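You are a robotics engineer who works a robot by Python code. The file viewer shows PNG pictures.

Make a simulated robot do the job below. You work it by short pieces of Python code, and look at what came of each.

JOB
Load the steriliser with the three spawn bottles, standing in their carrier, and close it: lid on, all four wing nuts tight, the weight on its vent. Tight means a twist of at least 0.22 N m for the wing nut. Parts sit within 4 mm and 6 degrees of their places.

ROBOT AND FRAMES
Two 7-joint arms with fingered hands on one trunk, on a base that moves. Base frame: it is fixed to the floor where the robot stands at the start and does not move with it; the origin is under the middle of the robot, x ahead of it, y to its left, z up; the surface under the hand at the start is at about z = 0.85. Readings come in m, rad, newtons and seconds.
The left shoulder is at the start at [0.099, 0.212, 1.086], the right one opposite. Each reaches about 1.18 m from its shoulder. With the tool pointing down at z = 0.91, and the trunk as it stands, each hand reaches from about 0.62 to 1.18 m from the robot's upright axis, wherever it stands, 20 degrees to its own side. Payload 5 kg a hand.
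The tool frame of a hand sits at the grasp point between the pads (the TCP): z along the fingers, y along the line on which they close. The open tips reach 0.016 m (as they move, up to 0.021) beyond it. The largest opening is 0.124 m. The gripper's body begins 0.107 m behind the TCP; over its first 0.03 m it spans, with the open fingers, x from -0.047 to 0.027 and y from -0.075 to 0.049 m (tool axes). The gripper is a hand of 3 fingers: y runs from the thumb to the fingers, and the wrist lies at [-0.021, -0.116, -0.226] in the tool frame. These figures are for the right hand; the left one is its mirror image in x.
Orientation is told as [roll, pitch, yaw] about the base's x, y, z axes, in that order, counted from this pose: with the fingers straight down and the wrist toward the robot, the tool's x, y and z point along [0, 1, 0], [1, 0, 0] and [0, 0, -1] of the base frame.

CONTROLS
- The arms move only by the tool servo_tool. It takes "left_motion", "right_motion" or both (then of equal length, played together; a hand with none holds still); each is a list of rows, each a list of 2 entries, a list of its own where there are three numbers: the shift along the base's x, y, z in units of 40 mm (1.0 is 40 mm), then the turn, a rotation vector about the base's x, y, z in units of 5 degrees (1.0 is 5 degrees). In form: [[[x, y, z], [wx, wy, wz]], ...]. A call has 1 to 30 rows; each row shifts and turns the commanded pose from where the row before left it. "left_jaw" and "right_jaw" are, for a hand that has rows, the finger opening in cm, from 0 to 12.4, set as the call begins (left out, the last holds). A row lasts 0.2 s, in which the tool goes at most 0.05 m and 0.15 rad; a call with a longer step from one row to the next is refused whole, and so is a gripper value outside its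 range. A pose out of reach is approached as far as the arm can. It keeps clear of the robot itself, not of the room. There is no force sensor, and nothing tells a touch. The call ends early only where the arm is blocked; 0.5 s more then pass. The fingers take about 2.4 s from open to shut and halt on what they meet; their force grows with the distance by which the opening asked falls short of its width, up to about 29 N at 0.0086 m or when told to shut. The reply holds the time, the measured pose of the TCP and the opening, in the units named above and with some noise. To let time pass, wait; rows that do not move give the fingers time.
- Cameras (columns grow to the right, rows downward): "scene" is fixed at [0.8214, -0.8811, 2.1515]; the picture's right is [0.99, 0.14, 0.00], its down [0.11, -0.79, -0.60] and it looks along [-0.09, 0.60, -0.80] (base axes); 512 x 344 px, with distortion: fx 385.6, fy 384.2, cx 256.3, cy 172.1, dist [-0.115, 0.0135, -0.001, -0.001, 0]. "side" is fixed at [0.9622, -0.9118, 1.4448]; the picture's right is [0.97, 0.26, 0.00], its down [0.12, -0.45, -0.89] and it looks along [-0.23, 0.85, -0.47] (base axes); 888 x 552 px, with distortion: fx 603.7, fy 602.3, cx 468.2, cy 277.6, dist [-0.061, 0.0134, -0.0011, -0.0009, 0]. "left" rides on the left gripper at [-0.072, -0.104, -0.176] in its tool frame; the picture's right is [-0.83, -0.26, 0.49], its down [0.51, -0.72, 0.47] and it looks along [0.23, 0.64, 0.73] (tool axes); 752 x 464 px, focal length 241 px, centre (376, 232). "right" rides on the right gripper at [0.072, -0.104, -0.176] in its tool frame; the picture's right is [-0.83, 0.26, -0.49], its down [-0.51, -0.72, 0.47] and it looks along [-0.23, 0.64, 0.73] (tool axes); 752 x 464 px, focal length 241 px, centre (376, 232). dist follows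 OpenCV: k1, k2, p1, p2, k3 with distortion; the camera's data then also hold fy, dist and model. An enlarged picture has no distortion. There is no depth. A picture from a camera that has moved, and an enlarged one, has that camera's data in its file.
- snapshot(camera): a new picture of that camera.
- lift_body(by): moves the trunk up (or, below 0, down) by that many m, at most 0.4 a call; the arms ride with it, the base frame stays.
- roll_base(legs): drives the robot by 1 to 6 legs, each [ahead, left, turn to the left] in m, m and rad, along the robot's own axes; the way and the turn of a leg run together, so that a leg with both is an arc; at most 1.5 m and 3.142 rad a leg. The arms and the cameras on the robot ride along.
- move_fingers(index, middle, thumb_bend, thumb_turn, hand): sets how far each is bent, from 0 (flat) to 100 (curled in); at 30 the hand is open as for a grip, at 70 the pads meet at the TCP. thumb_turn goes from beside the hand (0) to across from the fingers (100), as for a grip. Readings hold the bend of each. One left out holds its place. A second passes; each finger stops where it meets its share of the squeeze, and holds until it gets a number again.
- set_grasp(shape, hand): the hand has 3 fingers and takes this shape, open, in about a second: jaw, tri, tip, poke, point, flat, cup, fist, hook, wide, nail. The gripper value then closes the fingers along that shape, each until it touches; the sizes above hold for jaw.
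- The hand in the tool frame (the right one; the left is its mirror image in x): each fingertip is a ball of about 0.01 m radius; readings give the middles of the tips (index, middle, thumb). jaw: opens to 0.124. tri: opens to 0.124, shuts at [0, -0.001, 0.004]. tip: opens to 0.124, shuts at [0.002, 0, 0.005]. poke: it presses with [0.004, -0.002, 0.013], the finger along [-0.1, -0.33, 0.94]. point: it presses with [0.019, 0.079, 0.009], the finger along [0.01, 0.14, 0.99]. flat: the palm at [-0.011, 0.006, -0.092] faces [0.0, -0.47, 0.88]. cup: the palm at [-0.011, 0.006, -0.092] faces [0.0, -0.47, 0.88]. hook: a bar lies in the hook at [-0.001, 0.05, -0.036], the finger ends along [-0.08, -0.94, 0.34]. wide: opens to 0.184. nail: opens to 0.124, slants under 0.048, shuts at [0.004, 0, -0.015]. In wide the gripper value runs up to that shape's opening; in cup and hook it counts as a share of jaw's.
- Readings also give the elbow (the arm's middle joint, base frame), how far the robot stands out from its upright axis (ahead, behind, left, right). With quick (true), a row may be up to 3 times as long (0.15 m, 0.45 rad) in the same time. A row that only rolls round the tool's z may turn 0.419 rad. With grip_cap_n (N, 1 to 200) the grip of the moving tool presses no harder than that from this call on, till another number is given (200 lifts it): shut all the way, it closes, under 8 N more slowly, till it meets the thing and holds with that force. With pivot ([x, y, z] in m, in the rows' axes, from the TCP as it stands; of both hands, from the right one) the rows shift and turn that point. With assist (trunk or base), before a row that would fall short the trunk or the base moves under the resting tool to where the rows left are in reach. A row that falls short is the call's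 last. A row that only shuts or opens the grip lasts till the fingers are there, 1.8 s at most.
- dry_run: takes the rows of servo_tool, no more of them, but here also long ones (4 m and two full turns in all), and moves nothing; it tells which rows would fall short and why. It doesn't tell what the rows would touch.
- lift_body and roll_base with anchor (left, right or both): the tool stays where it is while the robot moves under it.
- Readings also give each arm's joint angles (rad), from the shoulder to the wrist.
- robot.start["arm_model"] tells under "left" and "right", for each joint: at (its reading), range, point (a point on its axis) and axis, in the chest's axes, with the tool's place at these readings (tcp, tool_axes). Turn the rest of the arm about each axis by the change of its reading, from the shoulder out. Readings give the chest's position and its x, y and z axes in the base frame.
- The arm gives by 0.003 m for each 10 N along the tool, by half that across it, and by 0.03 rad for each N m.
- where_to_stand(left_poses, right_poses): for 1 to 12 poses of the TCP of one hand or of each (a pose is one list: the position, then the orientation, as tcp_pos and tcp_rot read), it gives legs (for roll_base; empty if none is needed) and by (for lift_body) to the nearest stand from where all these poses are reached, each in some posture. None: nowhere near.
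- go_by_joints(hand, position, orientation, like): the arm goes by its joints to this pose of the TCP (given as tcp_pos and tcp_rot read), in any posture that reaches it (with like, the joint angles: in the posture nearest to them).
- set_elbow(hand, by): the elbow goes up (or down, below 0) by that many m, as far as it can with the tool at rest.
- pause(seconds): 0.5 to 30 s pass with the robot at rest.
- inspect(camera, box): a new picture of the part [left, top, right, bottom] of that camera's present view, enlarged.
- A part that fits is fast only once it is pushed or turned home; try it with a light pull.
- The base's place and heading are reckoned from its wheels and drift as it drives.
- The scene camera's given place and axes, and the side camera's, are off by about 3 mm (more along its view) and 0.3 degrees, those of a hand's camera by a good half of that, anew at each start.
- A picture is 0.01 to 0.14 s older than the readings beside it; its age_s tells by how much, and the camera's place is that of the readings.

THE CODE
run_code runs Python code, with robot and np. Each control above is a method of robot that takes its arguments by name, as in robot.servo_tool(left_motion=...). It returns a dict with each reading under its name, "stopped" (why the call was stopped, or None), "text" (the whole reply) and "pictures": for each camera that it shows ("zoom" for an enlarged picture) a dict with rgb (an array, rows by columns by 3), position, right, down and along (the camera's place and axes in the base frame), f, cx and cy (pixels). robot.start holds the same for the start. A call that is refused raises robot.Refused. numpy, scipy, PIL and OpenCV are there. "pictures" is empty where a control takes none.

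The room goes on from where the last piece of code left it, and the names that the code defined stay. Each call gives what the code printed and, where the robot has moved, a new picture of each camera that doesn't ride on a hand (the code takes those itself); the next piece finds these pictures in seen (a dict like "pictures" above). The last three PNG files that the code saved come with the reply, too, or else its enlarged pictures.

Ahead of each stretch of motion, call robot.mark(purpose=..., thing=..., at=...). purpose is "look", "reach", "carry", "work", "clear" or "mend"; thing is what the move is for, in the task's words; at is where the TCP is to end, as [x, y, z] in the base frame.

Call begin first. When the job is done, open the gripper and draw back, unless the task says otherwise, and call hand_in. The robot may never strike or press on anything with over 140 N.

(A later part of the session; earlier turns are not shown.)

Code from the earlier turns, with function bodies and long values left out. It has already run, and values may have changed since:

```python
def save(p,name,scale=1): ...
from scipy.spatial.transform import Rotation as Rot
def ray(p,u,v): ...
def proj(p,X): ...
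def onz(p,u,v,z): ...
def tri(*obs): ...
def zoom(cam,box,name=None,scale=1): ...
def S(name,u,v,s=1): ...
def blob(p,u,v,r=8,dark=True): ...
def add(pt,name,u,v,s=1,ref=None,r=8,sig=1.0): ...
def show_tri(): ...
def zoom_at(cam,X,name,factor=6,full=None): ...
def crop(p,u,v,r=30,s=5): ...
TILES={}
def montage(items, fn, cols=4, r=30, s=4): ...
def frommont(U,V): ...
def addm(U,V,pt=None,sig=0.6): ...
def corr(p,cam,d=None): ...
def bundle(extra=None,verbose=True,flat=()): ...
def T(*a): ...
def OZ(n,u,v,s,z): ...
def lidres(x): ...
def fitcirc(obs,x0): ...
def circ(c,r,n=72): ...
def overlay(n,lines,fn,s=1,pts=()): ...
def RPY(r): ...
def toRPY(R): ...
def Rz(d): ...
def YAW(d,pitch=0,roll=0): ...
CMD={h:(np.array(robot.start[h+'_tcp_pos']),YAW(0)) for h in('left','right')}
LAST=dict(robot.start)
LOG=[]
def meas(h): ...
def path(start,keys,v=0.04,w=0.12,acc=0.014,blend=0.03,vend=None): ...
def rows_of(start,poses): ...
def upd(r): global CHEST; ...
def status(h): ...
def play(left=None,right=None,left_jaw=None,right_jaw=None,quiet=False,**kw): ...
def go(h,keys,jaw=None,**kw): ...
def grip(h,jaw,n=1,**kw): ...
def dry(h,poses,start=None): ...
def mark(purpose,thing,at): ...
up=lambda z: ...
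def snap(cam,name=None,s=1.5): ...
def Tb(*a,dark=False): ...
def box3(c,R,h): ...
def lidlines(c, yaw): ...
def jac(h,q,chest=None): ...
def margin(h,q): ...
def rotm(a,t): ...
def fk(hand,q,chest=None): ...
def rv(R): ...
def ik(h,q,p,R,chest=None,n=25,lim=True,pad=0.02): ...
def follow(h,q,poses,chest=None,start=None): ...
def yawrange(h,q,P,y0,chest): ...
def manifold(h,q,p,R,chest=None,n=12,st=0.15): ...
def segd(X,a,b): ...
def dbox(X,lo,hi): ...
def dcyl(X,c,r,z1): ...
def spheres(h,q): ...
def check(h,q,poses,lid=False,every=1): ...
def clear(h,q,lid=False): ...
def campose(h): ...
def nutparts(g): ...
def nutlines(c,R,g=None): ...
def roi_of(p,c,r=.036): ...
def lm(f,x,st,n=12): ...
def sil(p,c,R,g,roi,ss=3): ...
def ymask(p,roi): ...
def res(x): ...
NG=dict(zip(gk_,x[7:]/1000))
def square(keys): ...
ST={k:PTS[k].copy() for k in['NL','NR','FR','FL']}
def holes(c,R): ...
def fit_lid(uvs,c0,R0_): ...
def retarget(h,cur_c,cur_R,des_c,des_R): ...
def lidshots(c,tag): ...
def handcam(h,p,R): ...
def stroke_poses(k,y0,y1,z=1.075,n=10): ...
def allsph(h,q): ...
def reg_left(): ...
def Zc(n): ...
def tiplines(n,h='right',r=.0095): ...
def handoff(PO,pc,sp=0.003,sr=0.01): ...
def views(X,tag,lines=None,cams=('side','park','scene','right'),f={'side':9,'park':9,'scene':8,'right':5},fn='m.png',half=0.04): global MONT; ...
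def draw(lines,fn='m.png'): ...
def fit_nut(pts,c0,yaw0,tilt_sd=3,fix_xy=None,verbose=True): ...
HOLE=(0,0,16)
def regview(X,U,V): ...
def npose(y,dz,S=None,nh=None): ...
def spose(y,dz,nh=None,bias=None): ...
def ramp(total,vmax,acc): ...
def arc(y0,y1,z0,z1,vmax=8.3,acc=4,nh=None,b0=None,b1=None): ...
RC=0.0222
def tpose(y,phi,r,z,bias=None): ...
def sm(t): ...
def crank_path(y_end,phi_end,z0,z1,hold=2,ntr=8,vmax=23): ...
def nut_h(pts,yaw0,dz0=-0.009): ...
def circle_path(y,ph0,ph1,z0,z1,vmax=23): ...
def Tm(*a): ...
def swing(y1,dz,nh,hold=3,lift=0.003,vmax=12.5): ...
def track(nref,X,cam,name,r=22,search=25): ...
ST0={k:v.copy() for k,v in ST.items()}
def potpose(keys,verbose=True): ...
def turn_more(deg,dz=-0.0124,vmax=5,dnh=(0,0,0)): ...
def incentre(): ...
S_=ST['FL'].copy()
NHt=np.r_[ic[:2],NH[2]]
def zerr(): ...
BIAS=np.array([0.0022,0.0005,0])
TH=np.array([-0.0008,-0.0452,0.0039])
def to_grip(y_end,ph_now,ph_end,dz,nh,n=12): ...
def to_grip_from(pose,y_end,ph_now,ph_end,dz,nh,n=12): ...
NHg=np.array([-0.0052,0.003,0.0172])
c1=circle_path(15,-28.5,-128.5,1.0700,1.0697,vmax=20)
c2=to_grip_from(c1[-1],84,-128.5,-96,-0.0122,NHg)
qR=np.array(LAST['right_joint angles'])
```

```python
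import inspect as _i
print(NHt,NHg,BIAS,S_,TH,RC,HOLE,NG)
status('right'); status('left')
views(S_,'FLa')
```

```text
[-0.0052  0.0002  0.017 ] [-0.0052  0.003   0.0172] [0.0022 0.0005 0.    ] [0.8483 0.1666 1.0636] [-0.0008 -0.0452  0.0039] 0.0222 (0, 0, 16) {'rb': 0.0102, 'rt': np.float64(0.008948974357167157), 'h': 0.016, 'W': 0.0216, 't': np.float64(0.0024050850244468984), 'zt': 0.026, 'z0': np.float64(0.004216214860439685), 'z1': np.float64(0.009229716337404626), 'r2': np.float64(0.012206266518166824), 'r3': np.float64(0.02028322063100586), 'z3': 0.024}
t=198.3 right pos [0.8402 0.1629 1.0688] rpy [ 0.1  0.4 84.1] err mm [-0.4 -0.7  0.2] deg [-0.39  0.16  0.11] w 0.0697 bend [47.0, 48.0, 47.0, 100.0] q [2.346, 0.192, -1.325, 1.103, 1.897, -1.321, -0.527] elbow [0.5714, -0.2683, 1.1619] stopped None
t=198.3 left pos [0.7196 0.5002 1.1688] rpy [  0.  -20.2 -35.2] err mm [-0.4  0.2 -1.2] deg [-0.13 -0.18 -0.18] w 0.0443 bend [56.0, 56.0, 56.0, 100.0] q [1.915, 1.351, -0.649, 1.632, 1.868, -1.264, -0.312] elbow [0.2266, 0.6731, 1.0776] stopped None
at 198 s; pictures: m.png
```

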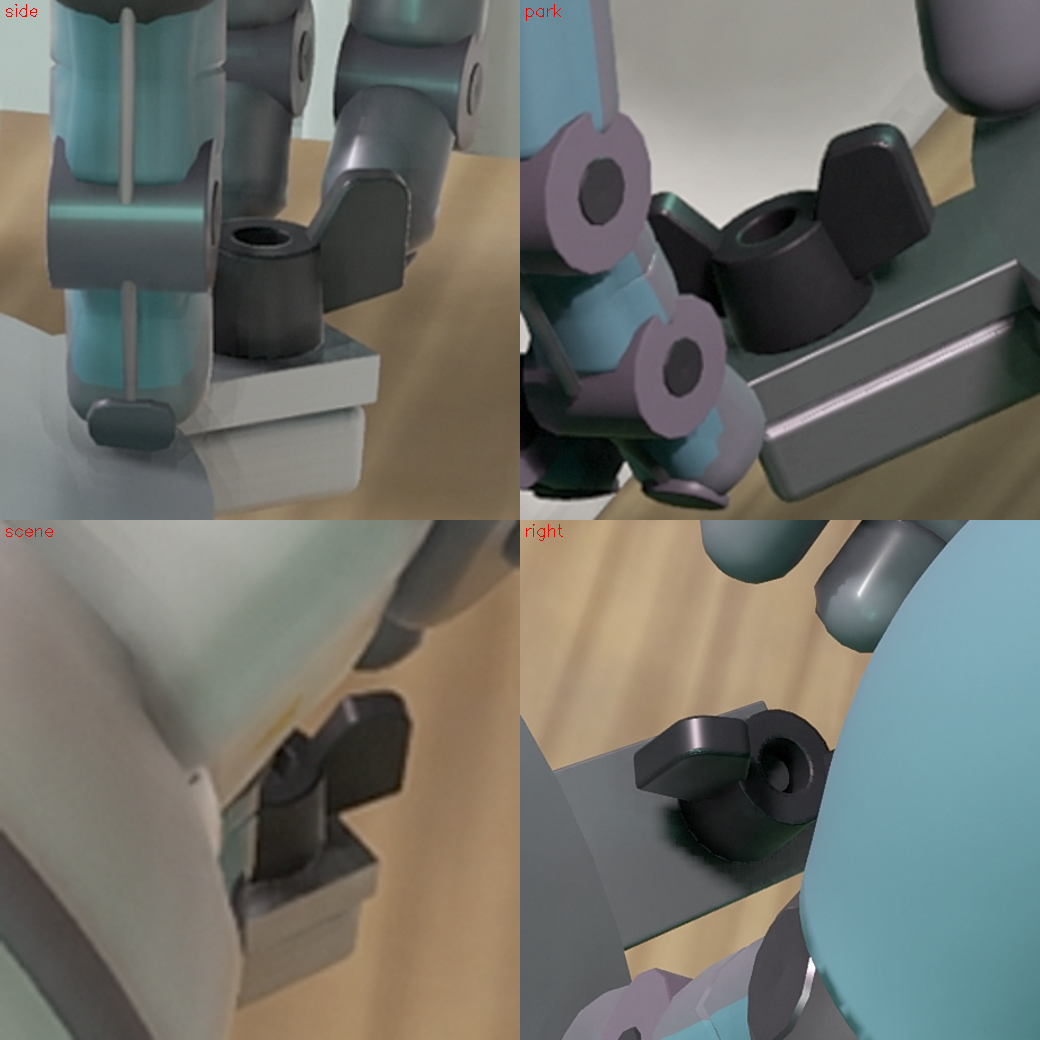

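```python
mark('work','far-left wing nut',CMD['right'][0])
grip('right',0,grip_cap_n=200)
print(LAST['right_fingertips'],incentre())
turn_more(70,dz=-0.0122)
views(S_,'FLb')
```

```text
t=200.8 right pos [0.8403 0.1618 1.0694] rpy [ 0.1  0.4 84.1] err mm [-0.3 -1.8  0.8] deg [-0.39  0.16  0.11] w 0.0134 bend [67.0, 63.0, 65.0, 100.0] q [2.346, 0.19, -1.323, 1.1, 1.899, -1.325, -0.529] elbow [0.5702, -0.268, 1.1614] stopped None
[[0.0084, 0.0127, 0.0049], [-0.0158, 0.0211, 0.0051], [0.0003, -0.0225, 0.0053]] [-0.0099 -0.0008  0.0227]
t=204.6 right pos [0.84   0.1731 1.0701] rpy [-0.   0.3 14.3] err mm [-1.9  2.7  1.5] deg [-0.07  0.28  0.27] w 0.0074 bend [71.0, 64.0, 69.0, 100.0] q [2.564, 0.208, -1.641, 1.408, 1.386, -1.271, 1.018] elbow [0.5417, -0.277, 1.2545] stopped None
[[0.0083, 0.0066, 0.0033], [-0.0161, 0.0205, 0.004], [-0.0002, -0.0112, 0.0026]] nh [-0.0052  0.003   0.0172]
at 205 s; pictures: scene, side, m.png
```

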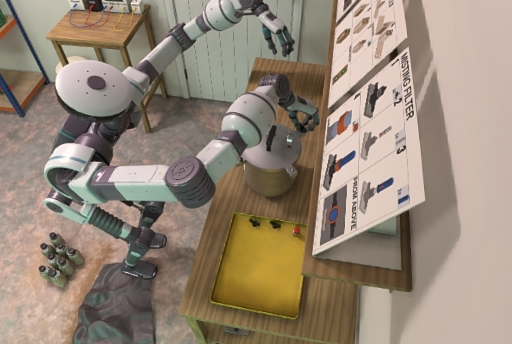

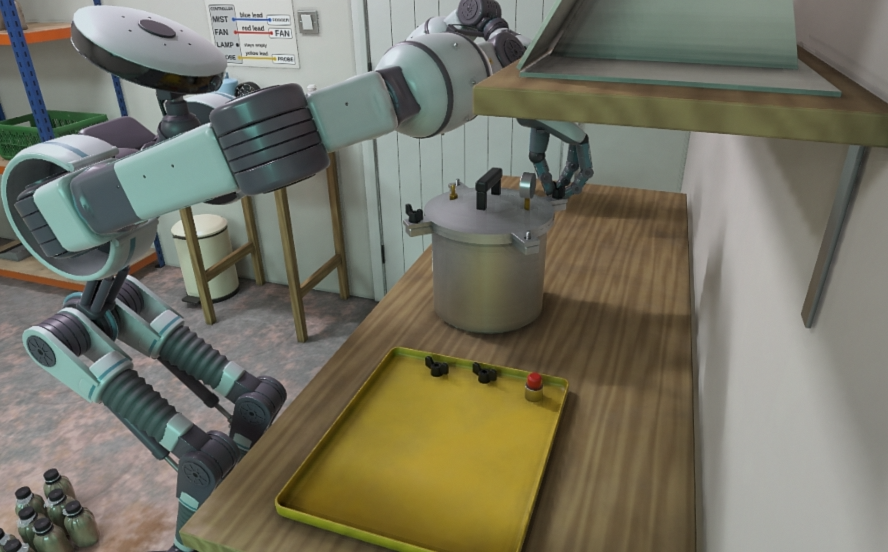

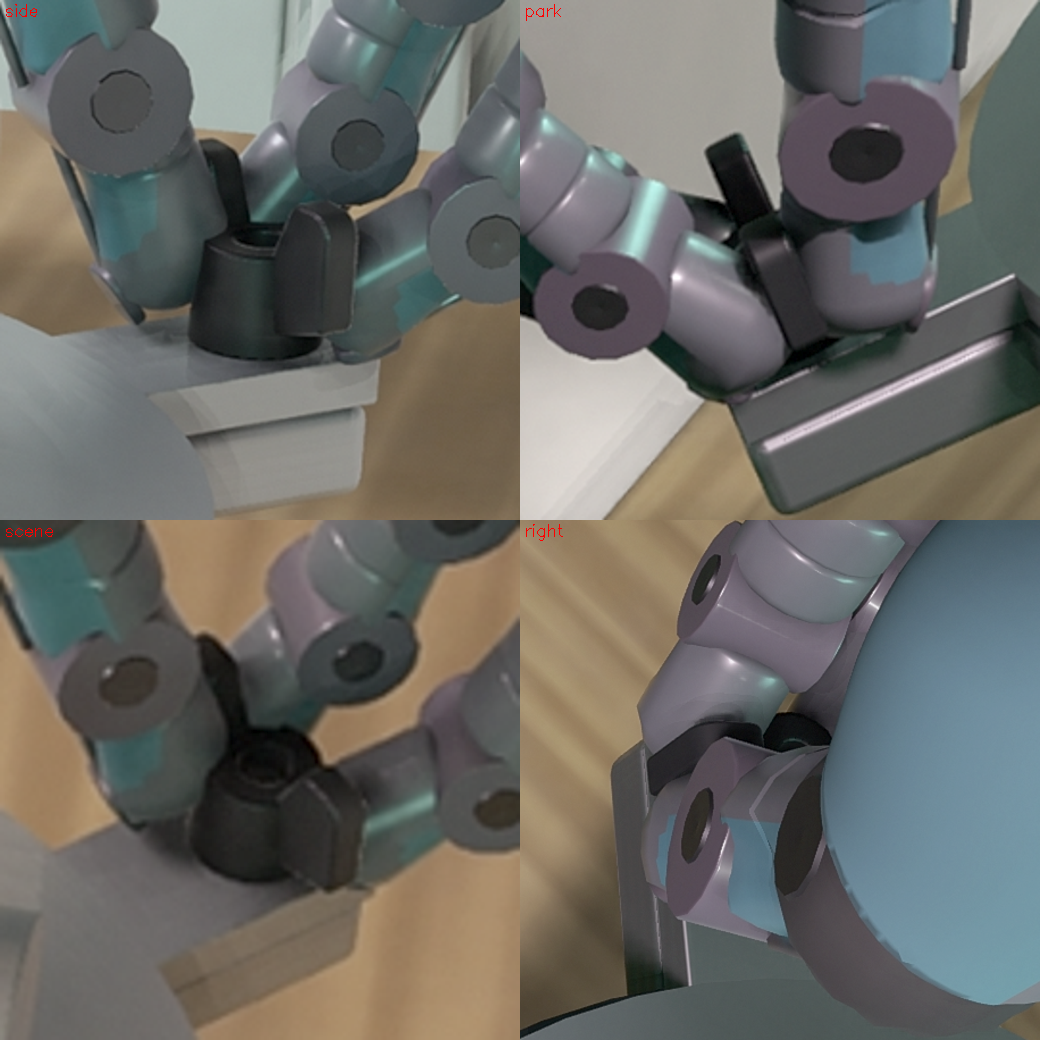

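```python
draw([l for l in nutlines(S_+up(-0.0122),Rz(-58))],'m.png')
x,STn=potpose(['FR','NL'])
```

```text
lost NL scene 0.31
pot shift mm,deg [ 1.053  -0.9068  1.0618] res 0.06 3
at 205 s; pictures: m.png
```

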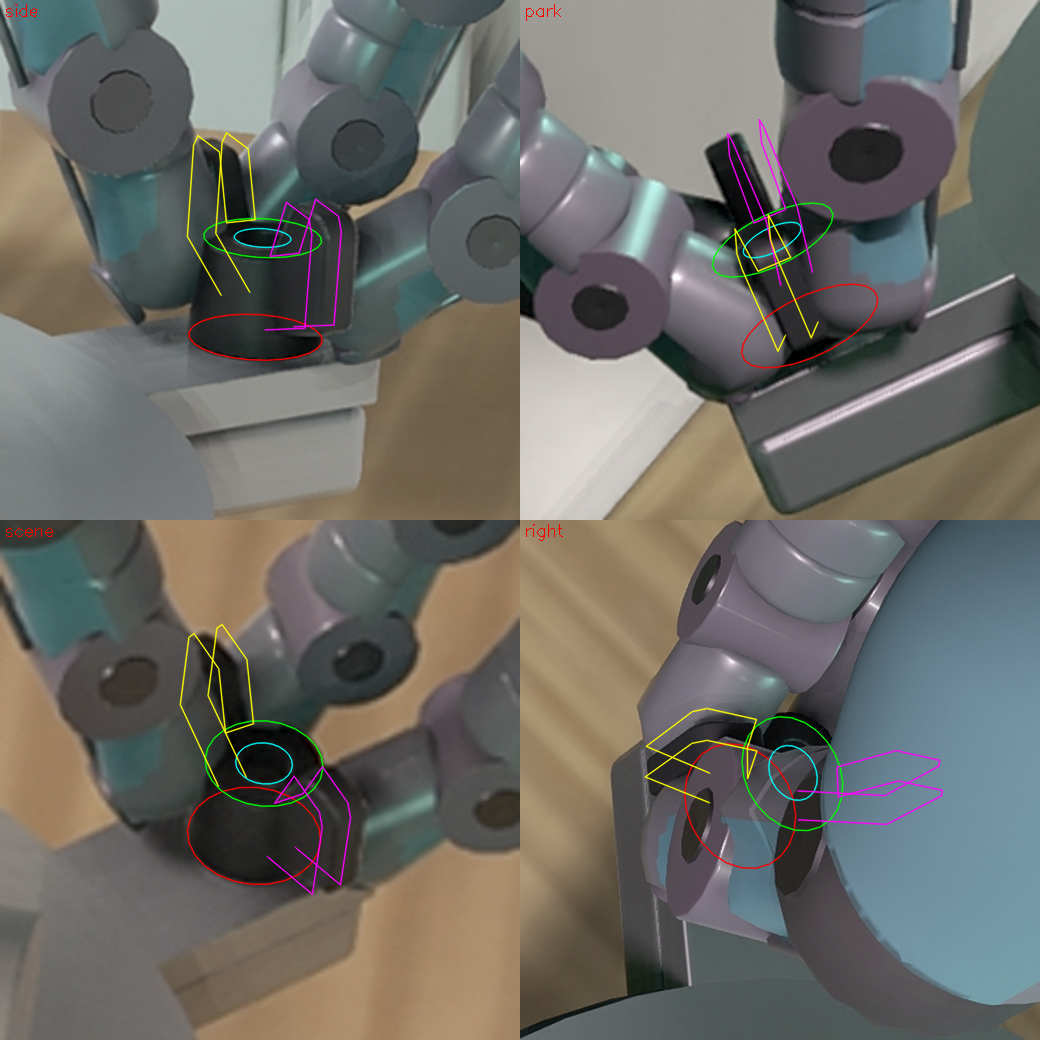

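```python
turn_more(80,dz=-0.0124,dnh=(-0.0022,0.0008,0))
views(S_,'FLc')
draw([l for l in nutlines(S_+up(-0.0125),Rz(-131))],'m2.png')
```

```text
t=208.5 right pos [0.8533 0.1741 1.068 ] rpy [  0.   -0.2 -65.2] err mm [ 2.   1.5 -0.6] deg [-0.21 -0.09  0.8 ] w 0.0083 bend [72.0, 63.0, 69.0, 100.0] q [2.573, -0.176, -1.717, 0.881, 1.41, -1.988, 2.039] elbow [0.5345, -0.089, 1.2498] stopped None
[[0.0082, 0.0061, 0.0031], [-0.0161, 0.0213, 0.0043], [-0.0025, -0.01, 0.0014]] nh [-0.0052  0.003   0.0174]
at 209 s; pictures: scene, side, m.png, m2.png
```

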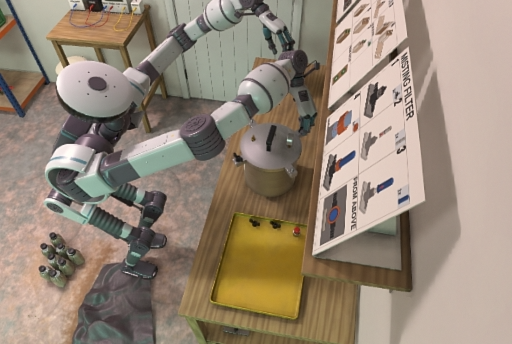

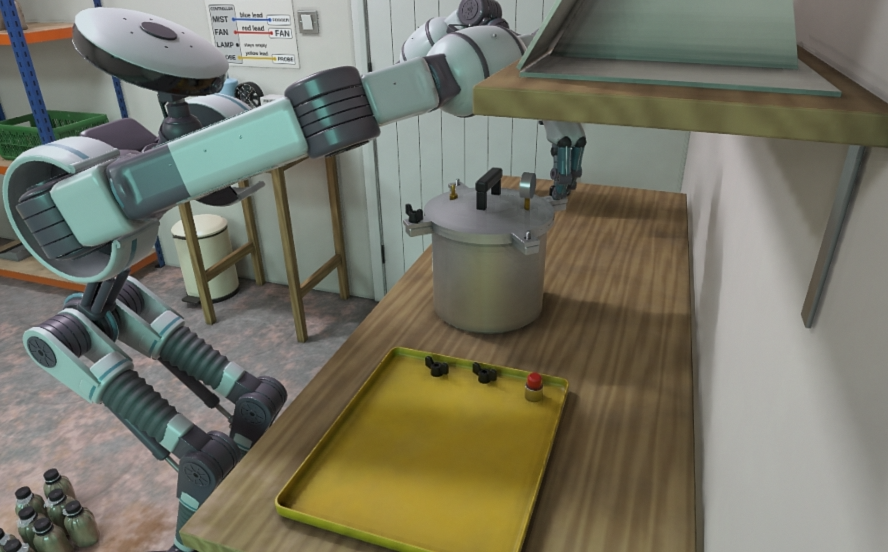

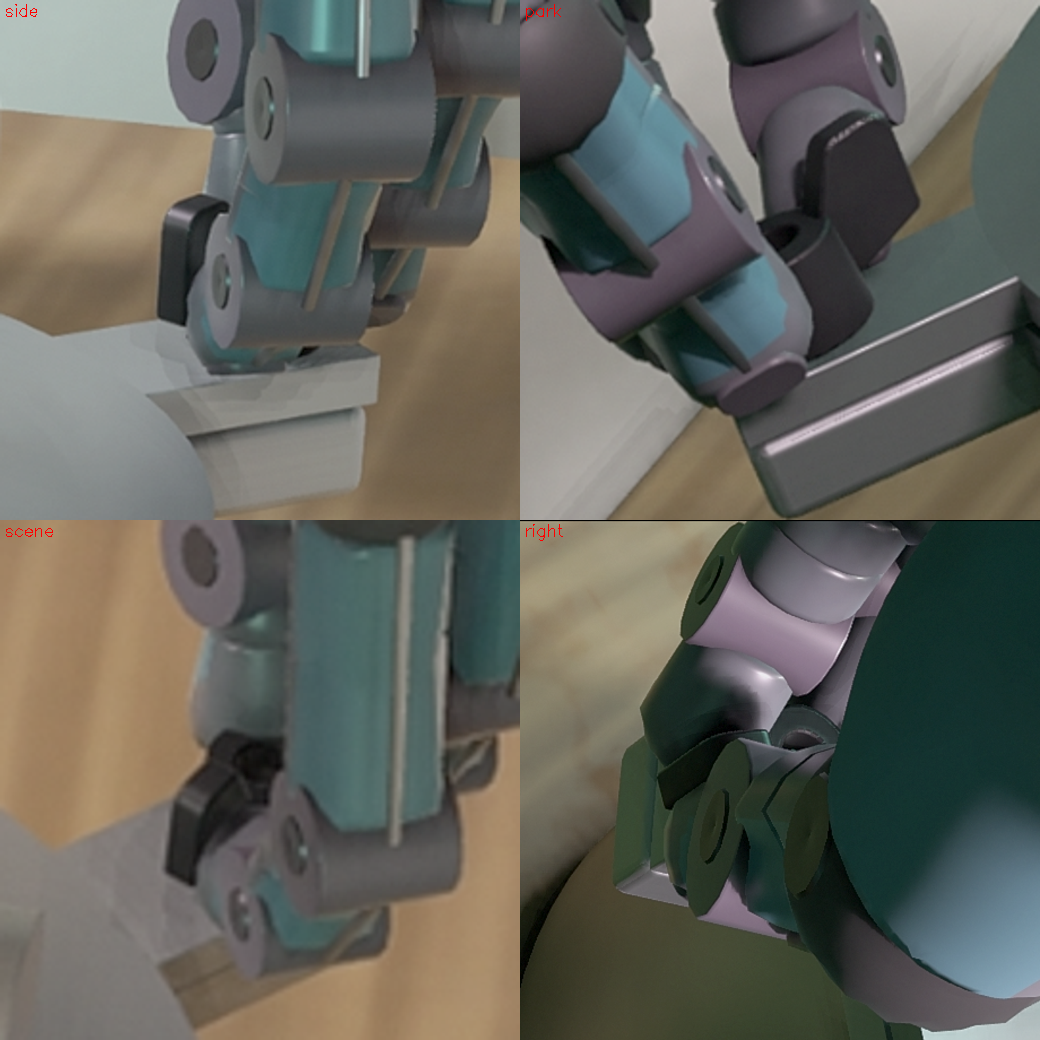

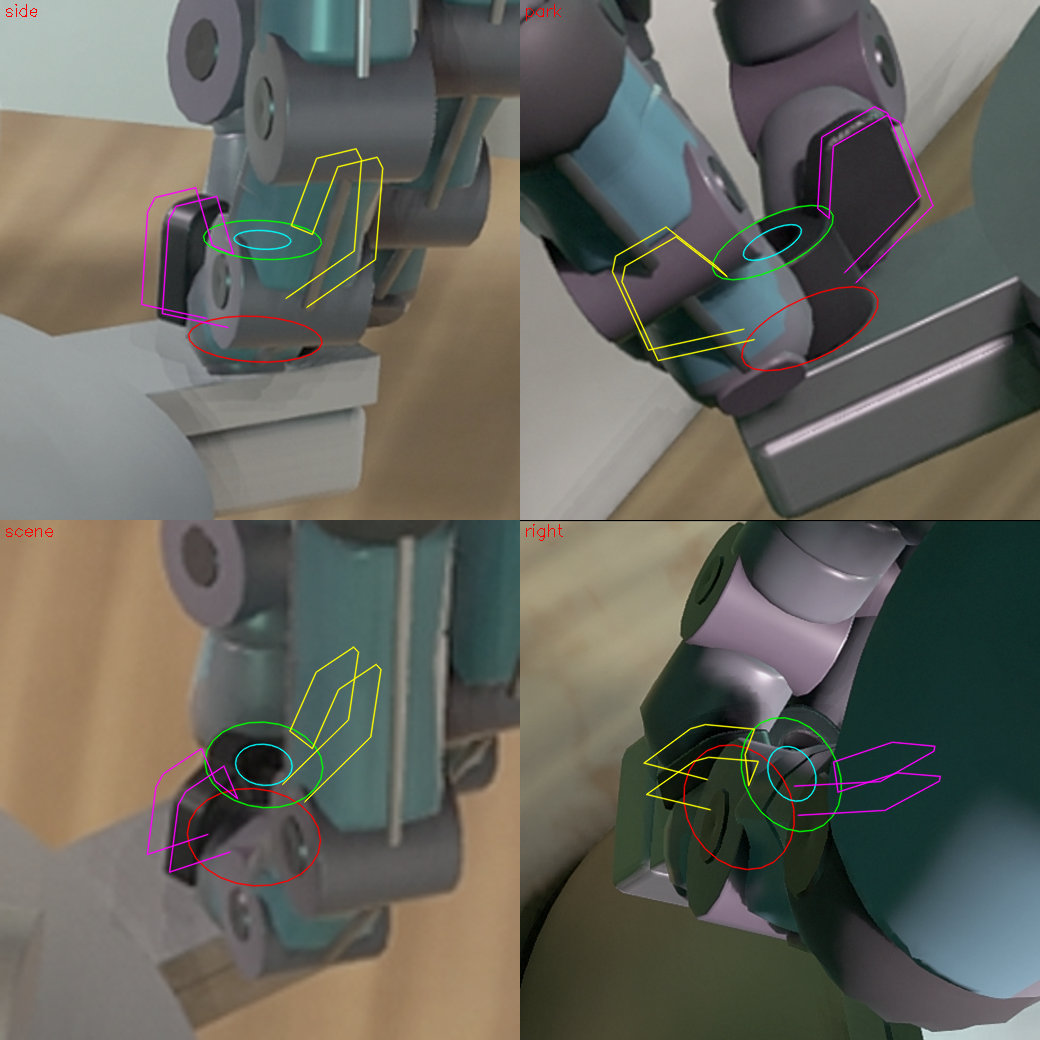

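```python
def avgpose(n=12,h='right'):
    P=[];Rv=[]
    for i in range(n):
        r=robot.snapshot(camera='scene'); upd(r); p,R=meas(h); P.append(p-CMD[h][0]); Rv.append(Rot.from_matrix(R@CMD[h][1].T).as_rotvec())
    return np.mean(P,0),np.mean(Rv,0),np.std(P,0),np.std(Rv,0)
A=avgpose(4); print(A[0]*1000,np.degrees(A[1]),A[2]*1000,np.degrees(A[3]),LAST['clock'])
```

```text
[ 2.03    1.5434 -0.579 ] [-0.2087 -0.0947  0.7974] [0. 0. 0.] [0. 0. 0.] 208.5
at 209 s; pictures: none, as the robot has not moved
```

```python
def load_est(A,B,S):
    dp=A[0]-B[0]; dr=A[1]-B[1]; F=dp/np.array([.00015,.00015,.0003]); M=dr/0.03
    r=CMD['right'][0]+BIAS-S
    print('spring-back mm',(dp*1000).round(2),'deg',np.degrees(dr).round(2),'F',F.round(1),'Mz tcp',M[2].round(3),'Mz stud',(M[2]+np.cross(r,F)[2]).round(3))
def err(h='right'):
    p,R=meas(h); return p-CMD[h][0],Rot.from_matrix(R@CMD[h][1].T).as_rotvec()
A=err(); qA=np.array(LAST['right_joint angles'])
grip('right',5.6)
B=err(); load_est(A,B,S_); print(qA-np.array(LAST['right_joint angles']))
views(S_,'FLd')
draw([l for l in nutlines(S_+up(-0.0125),Rz(-121))],'m.png')
```

```text
t=210.4 right pos [0.8521 0.1723 1.0671] rpy [  0.1  -0.2 -66. ] err mm [ 0.8 -0.3 -1.5] deg [-0.19 -0.15 -0.  ] w 0.0593 bend [52.0, 49.0, 50.0, 100.0] q [2.573, -0.176, -1.717, 0.878, 1.415, -1.993, 2.049] elbow [0.5353, -0.0908, 1.2457] stopped None
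spring-back mm [1.2 1.8 0.9] deg [-0.02  0.05  0.8 ] F [ 8. 12.  3.] Mz tcp 0.467 Mz stud 0.477
[ 0.     0.     0.     0.003 -0.005  0.005 -0.01 ]
at 210 s; pictures: scene, side, m.png
```

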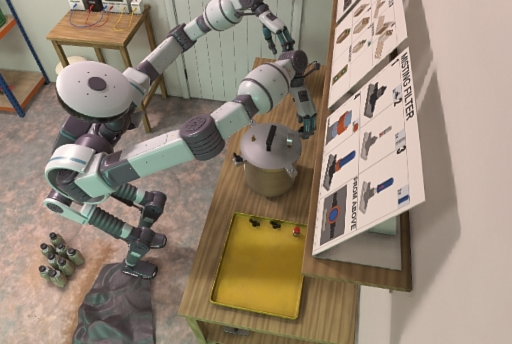

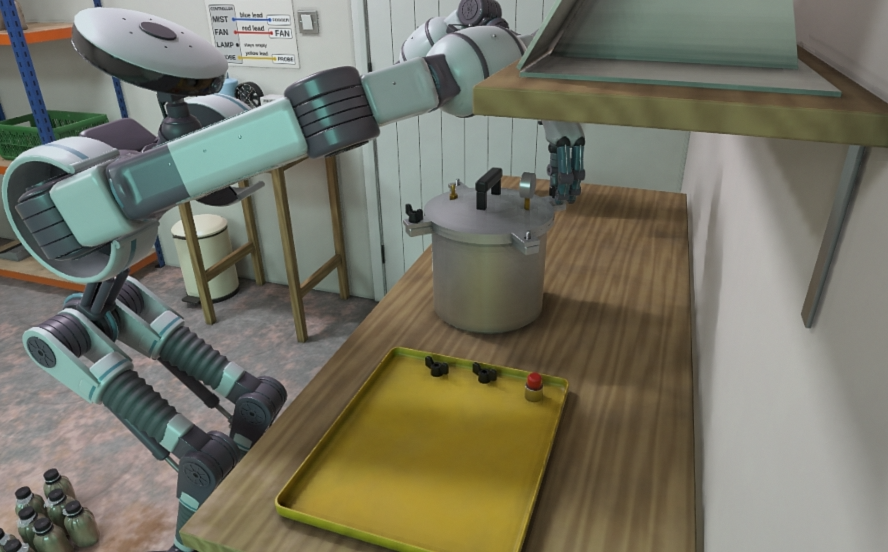

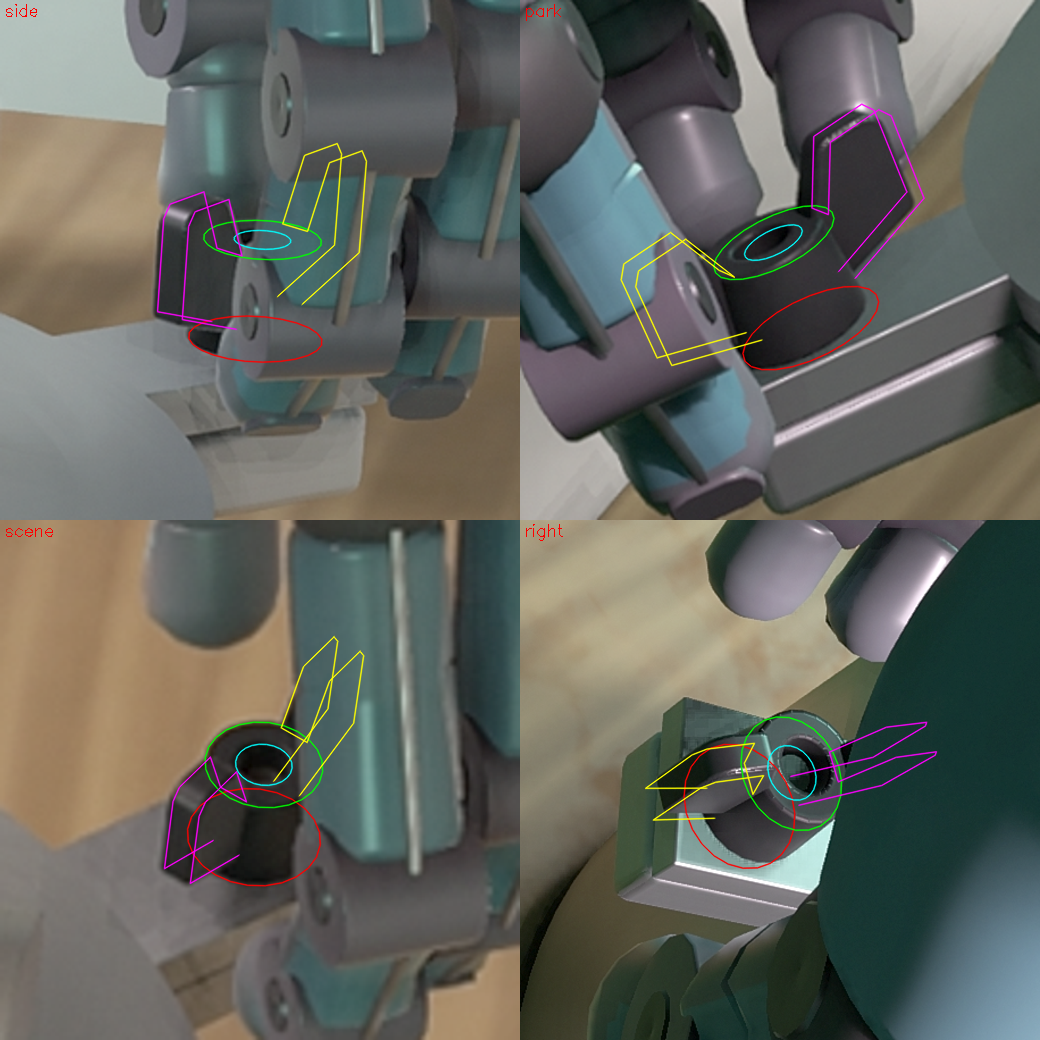

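```python
print(len(LOG))
last=None
for c,r in LOG[-260:]:
    if 'right_tcp_pos' not in r: continue
    if last==r['clock']: continue
    last=r['clock']
    p=np.array(r['right_tcp_pos']);R=RPY(r['right_tcp_rot']); cp,cR=c['right']
    print(r['clock'],'yaw',np.degrees(toRPY(cR)[2]).round(0),'p',cp.round(3),'err',((p-cp)*1000).round(1),np.degrees(Rot.from_matrix(R@cR.T).as_rotvec()).round(2),'w',r['right_gripper_width'])
a=fk('right',qA); b=fk('right',np.array(LAST['right_joint angles']))
print((a[0]-b[0])*1000,np.degrees(Rot.from_matrix(a[1]@b[1].T).as_rotvec()))
```

```text
86
2.7 yaw -25.0 p [ 0.869 -0.343  1.013] err [ 0.4  0.1 -1.2] [ 0.03 -0.08  0.36] w 0.0696
3.9 yaw -25.0 p [ 0.856 -0.37   0.986] err [ 0.4  0.4 -1.7] [ 0.08 -0.1   0.36] w 0.0696
6.4 yaw -25.0 p [ 0.856 -0.37   0.986] err [ 0.3  0.5 -1.2] [ 0.08 -0.1   0.36] w 0.0291
8.8 yaw -25.0 p [ 0.778 -0.265  1.045] err [-0.6 -0.5 -0.9] [ 0.05 -0.02  0.13] w 0.0283
10.1 yaw -25.0 p [ 0.778 -0.265  1.004] err [-0.3 -0.3  2.5] [ 0.06 -0.15  0.36] w 0.0284
11.7 yaw -25.0 p [ 0.778 -0.265  1.004] err [-0.7 -0.3 -1.2] [ 0.08 -0.1   0.36] w 0.0612
15.5 yaw 50.0 p [ 0.749 -0.443  1.008] err [-0.1 -1.7 -1.2] [ 0.16  0.01 -0.27] w 0.0616
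16.4 yaw 50.0 p [ 0.749 -0.442  0.986] err [ 0.5 -0.5 -0.2] [ 0.25 -0.06 -0.27] w 0.0616
18.1 yaw 50.0 p [ 0.749 -0.442  0.986] err [ 0.5 -0.1 -0.2] [ 0.25 -0.06 -0.27] w 0.0303
21.1 yaw 50.0 p [ 0.674 -0.255  1.048] err [-1.  -0.5 -0.7] [0.08 0.01 0.19] w 0.0287
22.4 yaw 50.0 p [ 0.675 -0.255  1.008] err [-0.  -1.   0.1] [0.08 0.01 0.19] w 0.0287
24.0 yaw 50.0 p [ 0.675 -0.255  1.008] err [-0.2 -1.1  0.2] [0.08 0.01 0.19] w 0.0609
27.0 yaw 24.0 p [ 0.835 -0.437  1.008] err [-1.6 -0.7 -1.2] [-0.19 -0.15  0.29] w 0.0615
28.0 yaw 24.0 p [ 0.836 -0.436  0.986] err [-0.3 -2.1 -1.2] [-0.19 -0.15  0.29] w 0.0615
29.7 yaw 24.0 p [ 0.836 -0.436  0.986] err [-0.2 -2.1 -0.8] [-0.19 -0.15  0.29] w 0.0298
32.4 yaw 24.0 p [ 0.718 -0.346  1.048] err [-1.5 -1.6 -1.2] [-0.08 -0.1   0.29] w 0.0283
33.7 yaw 24.0 p [ 0.718 -0.346  1.008] err [ 0.1 -1.2 -1.9] [-0.08 -0.1   0.29] w 0.0286
35.1 yaw 24.0 p [ 0.718 -0.346  1.008] err [ 0.1 -1.1 -1.7] [-0.19 -0.15  0.29] w 0.0552
37.0 yaw 24.0 p [ 0.723 -0.287  1.056] err [-0.2 -1.1  0.1] [-0.21 -0.09  0.29] w 0.0557
40.7 yaw 24.0 p [ 0.673 -0.367  1.17 ] err [-0.3 -0.6  0.4] [-0.19 -0.15  0.29] w 0.0415
48.0 yaw 24.0 p [ 0.723 -0.287  1.11 ] err [ 0.4 -0.4 -0.3] [ 0.07 -0.16 -0.22] w 0.0415
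49.6 yaw 24.0 p [ 0.722 -0.288  1.03 ] err [ 0.9  0.5 -0.2] [ 0.07 -0.16 -0.22] w 0.0415
51.5 yaw 24.0 p [ 0.722 -0.288  1.03 ] err [-0.6  2.3  0.3] [ 0.09 -0.21 -0.22] w 0.0103
52.8 yaw 24.0 p [ 0.722 -0.288  1.064] err [1.  0.3 0. ] [ 0.17 -0.11 -0.22] w 0.0086
58.1 yaw 24.0 p [0.738 0.081 1.234] err [ 0.6 -0.2 -0.7] [ 0.07 -0.16 -0.22] w 0.0081
61.1 yaw 24.0 p [0.738 0.081 1.035] err [ 0.4 -0.1 -0.4] [ 0.07 -0.16 -0.22] w 0.008
61.9 yaw 24.0 p [0.738 0.081 1.032] err [-0.2  0.2  1.3] [ 0.09 -0.21 -0.22] w 0.008
64.2 yaw 24.0 p [0.738 0.081 1.032] err [-0.1 -1.   0.9] [ 0.07 -0.16 -0.22] w 0.0397
68.6 yaw 81.0 p [ 0.665 -0.443  0.904] err [ 0.3  0.  -0.5] [0.15 0.21 0.01] w 0.0308
69.7 yaw 81.0 p [ 0.665 -0.443  0.904] err [ 0.3  0.1 -0.1] [0.13 0.1  0.01] w 0.0308
71.5 yaw 81.0 p [ 0.665 -0.443  0.904] err [ 0.4 -0.4 -0.4] [0.15 0.21 0.01] w 0.0308
73.5 yaw 81.0 p [ 0.665 -0.443  0.904] err [ 2.7  0.6 -0.2] [0.15 0.21 0.01] w 0.0308
79.1 yaw 81.0 p [ 0.665 -0.443  0.904] err [ 2.6  0.2 -0.4] [0.15 0.21 0.01] w 0.0308
80.1 yaw 81.0 p [ 0.665 -0.443  0.904] err [ 2.7  0.2 -0.4] [0.15 0.21 0.01] w 0.0308
80.8 yaw 81.0 p [ 0.665 -0.443  0.904] err [ 2.6  0.2 -0.4] [0.15 0.21 0.01] w 0.0308
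81.7 yaw 81.0 p [ 0.665 -0.443  0.904] err [ 2.6  0.2 -0.4] [0.15 0.21 0.01] w 0.0308
83.1 yaw 81.0 p [ 0.665 -0.443  0.904] err [ 2.7  0.2 -0.4] [0.15 0.21 0.01] w 0.0308
83.9 yaw 81.0 p [ 0.665 -0.443  0.904] err [2.2 0.2 0. ] [0.15 0.21 0.01] w 0.0308
86.1 yaw 81.0 p [ 0.665 -0.443  0.904] err [ 0.7 -0.7 -0.1] [0.13 0.1  0.01] w 0.0308
89.6 yaw 81.0 p [ 0.665 -0.443  0.904] err [ 0.7 -0.8 -0.1] [0.13 0.1  0.01] w 0.0308
90.9 yaw 81.0 p [ 0.665 -0.44   0.87 ] err [0.7 0.4 0.6] [0.15 0.21 0.01] w 0.0308
91.8 yaw 81.0 p [ 0.665 -0.44   0.871] err [ 0.5  0.3 -1. ] [0.15 0.21 0.01] w 0.0232
93.1 yaw 81.0 p [ 0.665 -0.44   0.871] err [ 0.6  0.2 -0.8] [0.15 0.21 0.01] w 0.0082
97.4 yaw 72.0 p [ 0.619 -0.012  1.091] err [ 1.7  0.9 -0.4] [-0.02 -0.05  0.25] w 0.0079
98.7 yaw 72.0 p [ 0.619 -0.013  1.078] err [0.5 0.5 1. ] [ 0.09 -0.09  0.25] w 0.008
99.5 yaw 72.0 p [ 0.619 -0.013  1.076] err [ 0.2 -0.4  0.4] [0.02 0.05 0.25] w 0.0065
100.1 yaw 72.0 p [ 0.619 -0.013  1.072] err [-0.8  1.   3.5] [ 0.09 -0.09  0.25] w 0.0066
102.7 yaw 0.0 p [ 0.623 -0.007  1.073] err [0.2 0.5 0.3] [-0.   -0.11 -0.11] w 0.0075
105.4 yaw -80.0 p [ 0.631 -0.01   1.072] err [0.1 0.2 1.4] [-0.12  0.04 -0.39] w 0.0073
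111.5 yaw -32.0 p [ 0.661 -0.058  1.078] err [ 1.7 -1.2  1.3] [0.03 0.05 0.03] w 0.07
115.9 yaw -32.0 p [ 0.682 -0.051  1.075] err [0.9 0.2 0.9] [0.06 0.1  0.03] w 0.0693
121.1 yaw -32.0 p [ 0.653 -0.056  1.074] err [ 2.2 -1.5  0.5] [0.16 0.04 0.09] w 0.0706
125.3 yaw -32.0 p [ 0.676 -0.056  1.073] err [ 1.5 -0.3 -1.4] [ 0.11  0.07 -0.2 ] w 0.0698
128.7 yaw -12.0 p [ 0.624 -0.008  1.069] err [ 0.5 -0.4  0. ] [-0.14 -0.09  0.14] w 0.0495
130.8 yaw -12.0 p [ 0.624 -0.008  1.069] err [ 0.3  0.1 -0.5] [-0.27 -0.18  0.25] w 0.0087
132.7 yaw -47.0 p [ 0.627 -0.008  1.069] err [ 0.6 -0.3  0.6] [ 0.07 -0.33  0.08] w 0.0054
134.6 yaw -78.0 p [ 0.63  -0.01   1.069] err [ 1.2  0.1 -1.2] [-0.17 -0.33 -0.15] w 0.0053
140.9 yaw 102.0 p [ 0.621 -0.016  1.069] err [ 1.3 -1.5  0.7] [-0.09 -0.14 -0.13] w 0.0561
144.0 yaw 102.0 p [ 0.621 -0.016  1.069] err [ 0.2 -1.7 -0.3] [-0.17 -0.04 -0.01] w 0.0099
146.1 yaw 60.0 p [ 0.62  -0.011  1.069] err [-1.2 -1.2  0.4] [0.09 0.15 0.1 ] w 0.0078
148.3 yaw 15.0 p [ 0.622 -0.007  1.069] err [-1.3 -0.5  0.2] [-0.04  0.17  0.07] w 0.0075
149.7 yaw 0.0 p [ 0.623 -0.006  1.069] err [-0.9  0.2 -1. ] [ 0.17 -0.34  0.23] w 0.0074
151.5 yaw -25.0 p [ 0.625 -0.005  1.069] err [-1.5  0.3  0.7] [ 0.34 -0.35  0.13] w 0.0073
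154.1 yaw -78.0 p [ 0.632 -0.007  1.069] err [-1.   1.2 -0.7] [ 0.07 -0.04  0.14] w 0.0086
158.4 yaw 57.0 p [ 0.622 -0.012  1.069] err [-1.6  1.   0. ] [-0.09 -0.14  0.12] w 0.0087
160.0 yaw 57.0 p [ 0.622 -0.012  1.069] err [0.8 1.3 0.3] [-0.18  0.05  0.07] w 0.0351
164.0 yaw 76.0 p [ 0.876 -0.266  0.902] err [ 0.7 -0.7 -0.5] [ 0.18  0.01 -0.2 ] w 0.0352
165.2 yaw 76.0 p [ 0.874 -0.266  0.871] err [-0.2 -1.   0.8] [ 0.18  0.01 -0.2 ] w 0.0315
166.5 yaw 76.0 p [ 0.874 -0.266  0.871] err [-0.3 -0.7  0.8] [ 0.15 -0.1  -0.2 ] w 0.0073
171.8 yaw 62.0 p [0.843 0.17  1.092] err [0.3 0.8 1. ] [ 0.1  -0.05 -0.29] w 0.0084
173.1 yaw 62.0 p [0.842 0.169 1.077] err [-0.5  0.2  2.8] [ 0.2  -0.11 -0.29] w 0.0074
173.8 yaw 62.0 p [0.842 0.169 1.072] err [-0.4  1.1  0.5] [ 0.25 -0.26 -0.24] w 0.0073
176.1 yaw 15.0 p [0.845 0.172 1.071] err [0.7 1.2 2.7] [ 0.16 -0.37  0.3 ] w 0.0088
184.2 yaw 15.0 p [0.911 0.174 1.076] err [ 0.8 -0.9 -0.4] [-0.06 -0.01  0.07] w 0.0662
187.9 yaw 15.0 p [0.911 0.183 1.075] err [0.4 1.  0.2] [-0.17 -0.04  0.07] w 0.0701
193.2 yaw 15.0 p [0.909 0.168 1.074] err [ 1.2  0.  -1. ] [-0.18  0.01  0.13] w 0.0689
195.4 yaw 15.0 p [0.876 0.161 1.074] err [-0.3 -1.5  0.8] [0.   0.   0.24] w 0.0701
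198.3 yaw 84.0 p [0.841 0.164 1.069] err [-0.4 -0.7  0.2] [-0.39  0.16  0.11] w 0.0697
200.8 yaw 84.0 p [0.841 0.164 1.069] err [-0.3 -1.8  0.8] [-0.39  0.16  0.11] w 0.0134
204.6 yaw 14.0 p [0.842 0.17  1.069] err [-1.9  2.7  1.5] [-0.07  0.28  0.27] w 0.0074
208.5 yaw -66.0 p [0.851 0.173 1.069] err [ 2.   1.5 -0.6] [-0.21 -0.09  0.8 ] w 0.0083
210.4 yaw -66.0 p [0.851 0.173 1.069] err [ 0.8 -0.3 -1.5] [-0.19 -0.15 -0.  ] w 0.0593
[ 0.4427  1.0315 -0.2217] [-0.1504 -0.0379  0.7465]
at 210 s; pictures: none, as the robot has not moved
```

```python
x,STn=potpose(['FR','NL'])
views(ST['NR'],'NRa',cams=('side','scene'),fn='a.png'); A1=MONT.copy()
draw(nutlines(ST['NR']+up(-0.0121),Rz(-35)),'a.png')
views(ST['FR'],'FRa',cams=('side','scene'),fn='b.png')
views(ST['NL'],'NLa',cams=('side','park'),fn='c.png')
```

```text
lost NL scene 0.54
pot shift mm,deg [ 1.1105 -0.9784  1.0518] res 0.04 3
at 210 s; pictures: a.png, b.png, c.png
```

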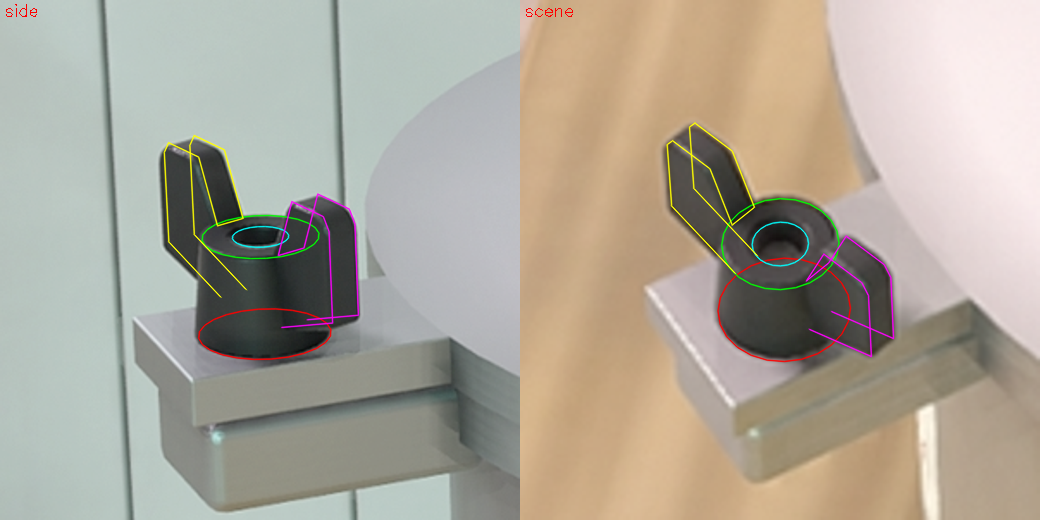

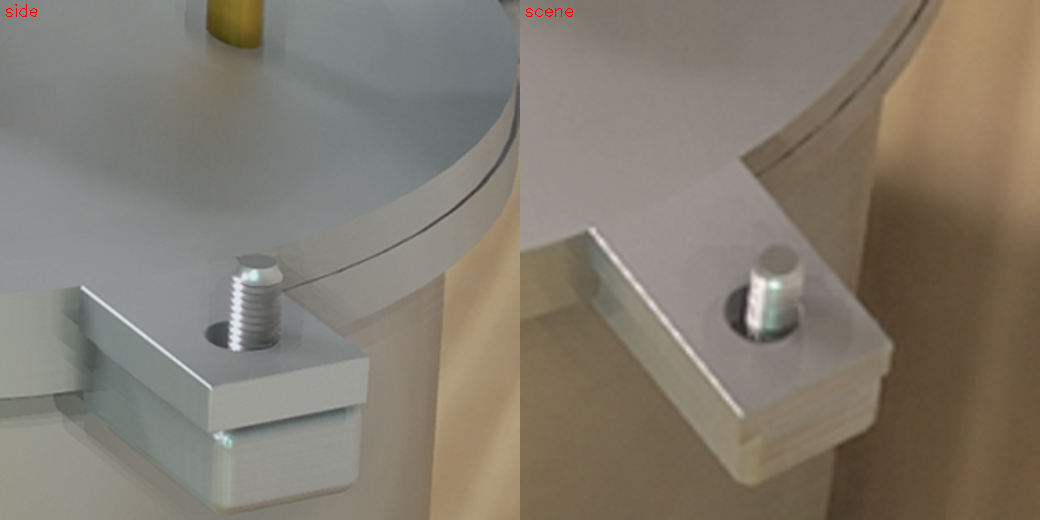

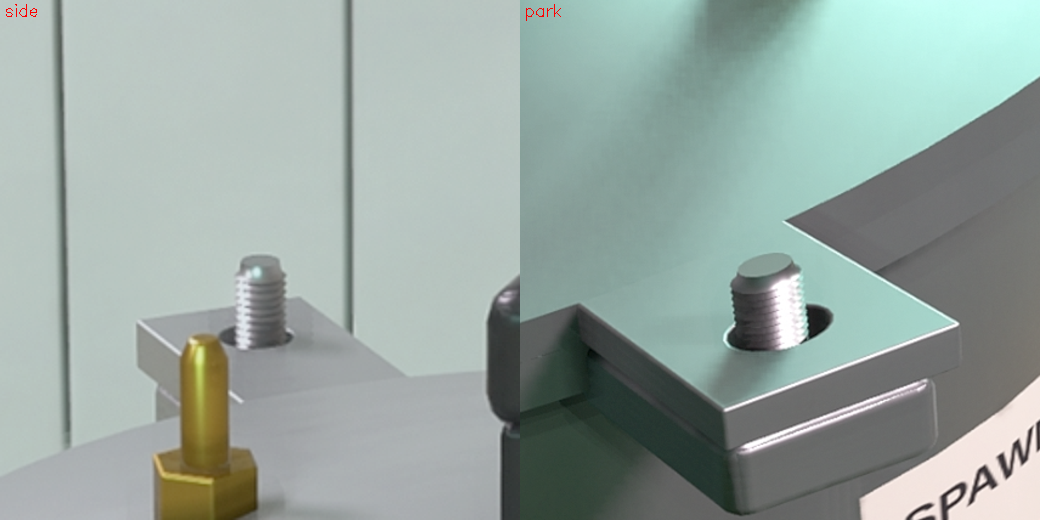

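```python
ST.update(STn); print(ST,ST0)
S_=ST['NR'].copy(); BIAS=np.array([0.002,-0.001,0.]); NHg=np.array([-0.007,0.0035,0.0172])
p0,R0=CMD['right']; pg,Rg=spose(52,-0.0122,NHg)
keys=[(np.r_[p0[:2]+[-0.003,0],1.112],R0,0.03,0.02),(np.array([0.80,0.15,1.148]),YAW(-45),0.045,0.04),(np.array([0.665,0.015,1.148]),YAW(40),0.045,0.04),(pg+up(0.04),Rg,0.035,0.02),(pg,Rg,0.018)]
P=path(CMD['right'],keys); print(len(P))
qs=check('right',np.array(LAST['right_joint angles']),P,lid=True)
qs2=check('right',qs[-1],arc(52,-80,-0.0122,-0.0122,nh=NHg),lid=False)
dry('right',P)
```

```text
{'NL': array([0.6481, 0.186 , 1.0635]), 'NR': array([ 0.6284, -0.0147,  1.0636]), 'FR': array([ 0.8288, -0.034 ,  1.0636]), 'FL': array([0.8484, 0.1662, 1.0636])} {'NL': array([0.649 , 0.1886, 1.0635]), 'NR': array([ 0.6257, -0.0117,  1.0636]), 'FR': array([ 0.8257, -0.0347,  1.0636]), 'FL': array([0.8489, 0.1652, 1.0636])}
22
right ik err 0.0002 margin 0.02 {'shelf': 0.052, 'table': 0.271, 'pot': 0.123, 'lid': 0.092} qend [ 2.4733  0.7973 -1.3851  2.1053  1.6451 -1.2122  0.4796] elbow [ 0.4444 -0.5289  1.1847]
right ik err 0.0001 margin 0.02 {'shelf': 0.21, 'table': 0.274, 'pot': 0.139} qend [ 2.8503  0.3062 -1.8443  1.8262  1.9202 -1.9871  2.7443] elbow [ 0.478  -0.3225  1.356 ]
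every row is in reach
right fingertips at the last pose, as now bent (base frame): [[0.636, 0.021, 1.064], [0.657, 0.011, 1.063], [0.596, -0.043, 1.065]]
at 210 s; pictures: scene, side
```

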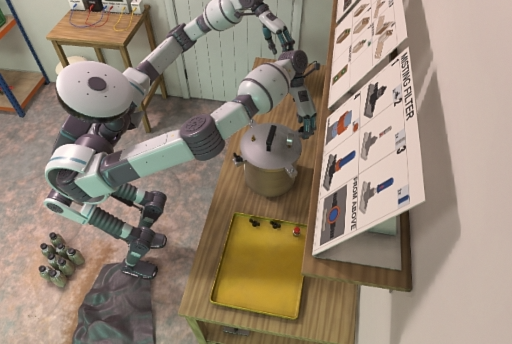

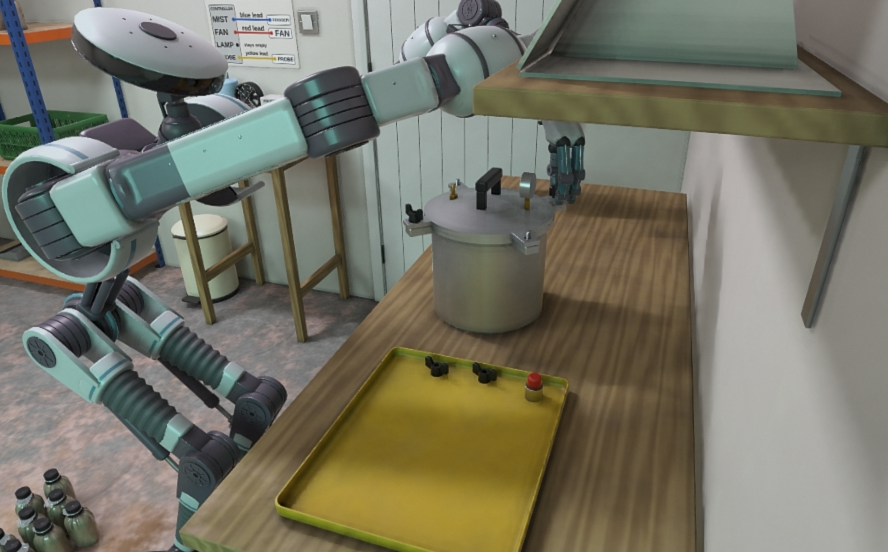

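```python
mark('reach','near-right wing nut',pg)
play(right=P,right_jaw=4.6)
E0=err()
views(S_,'NRb',lines=nutlines(S_+up(-0.0121),Rz(-35)))
```

```text
t=215.3 right pos [ 0.6196 -0.014   1.0679] rpy [-0.2 -0.1 51.9] err mm [ 0.9 -1.8 -0.7] deg [-0.1  -0.22 -0.15] w 0.0456 bend [56.0, 55.0, 55.0, 100.0] q [2.447, 0.791, -1.347, 2.103, 1.632, -1.239, 0.482] elbow [0.4497, -0.5264, 1.1755] stopped None
at 215 s; pictures: scene, side, m.png
```

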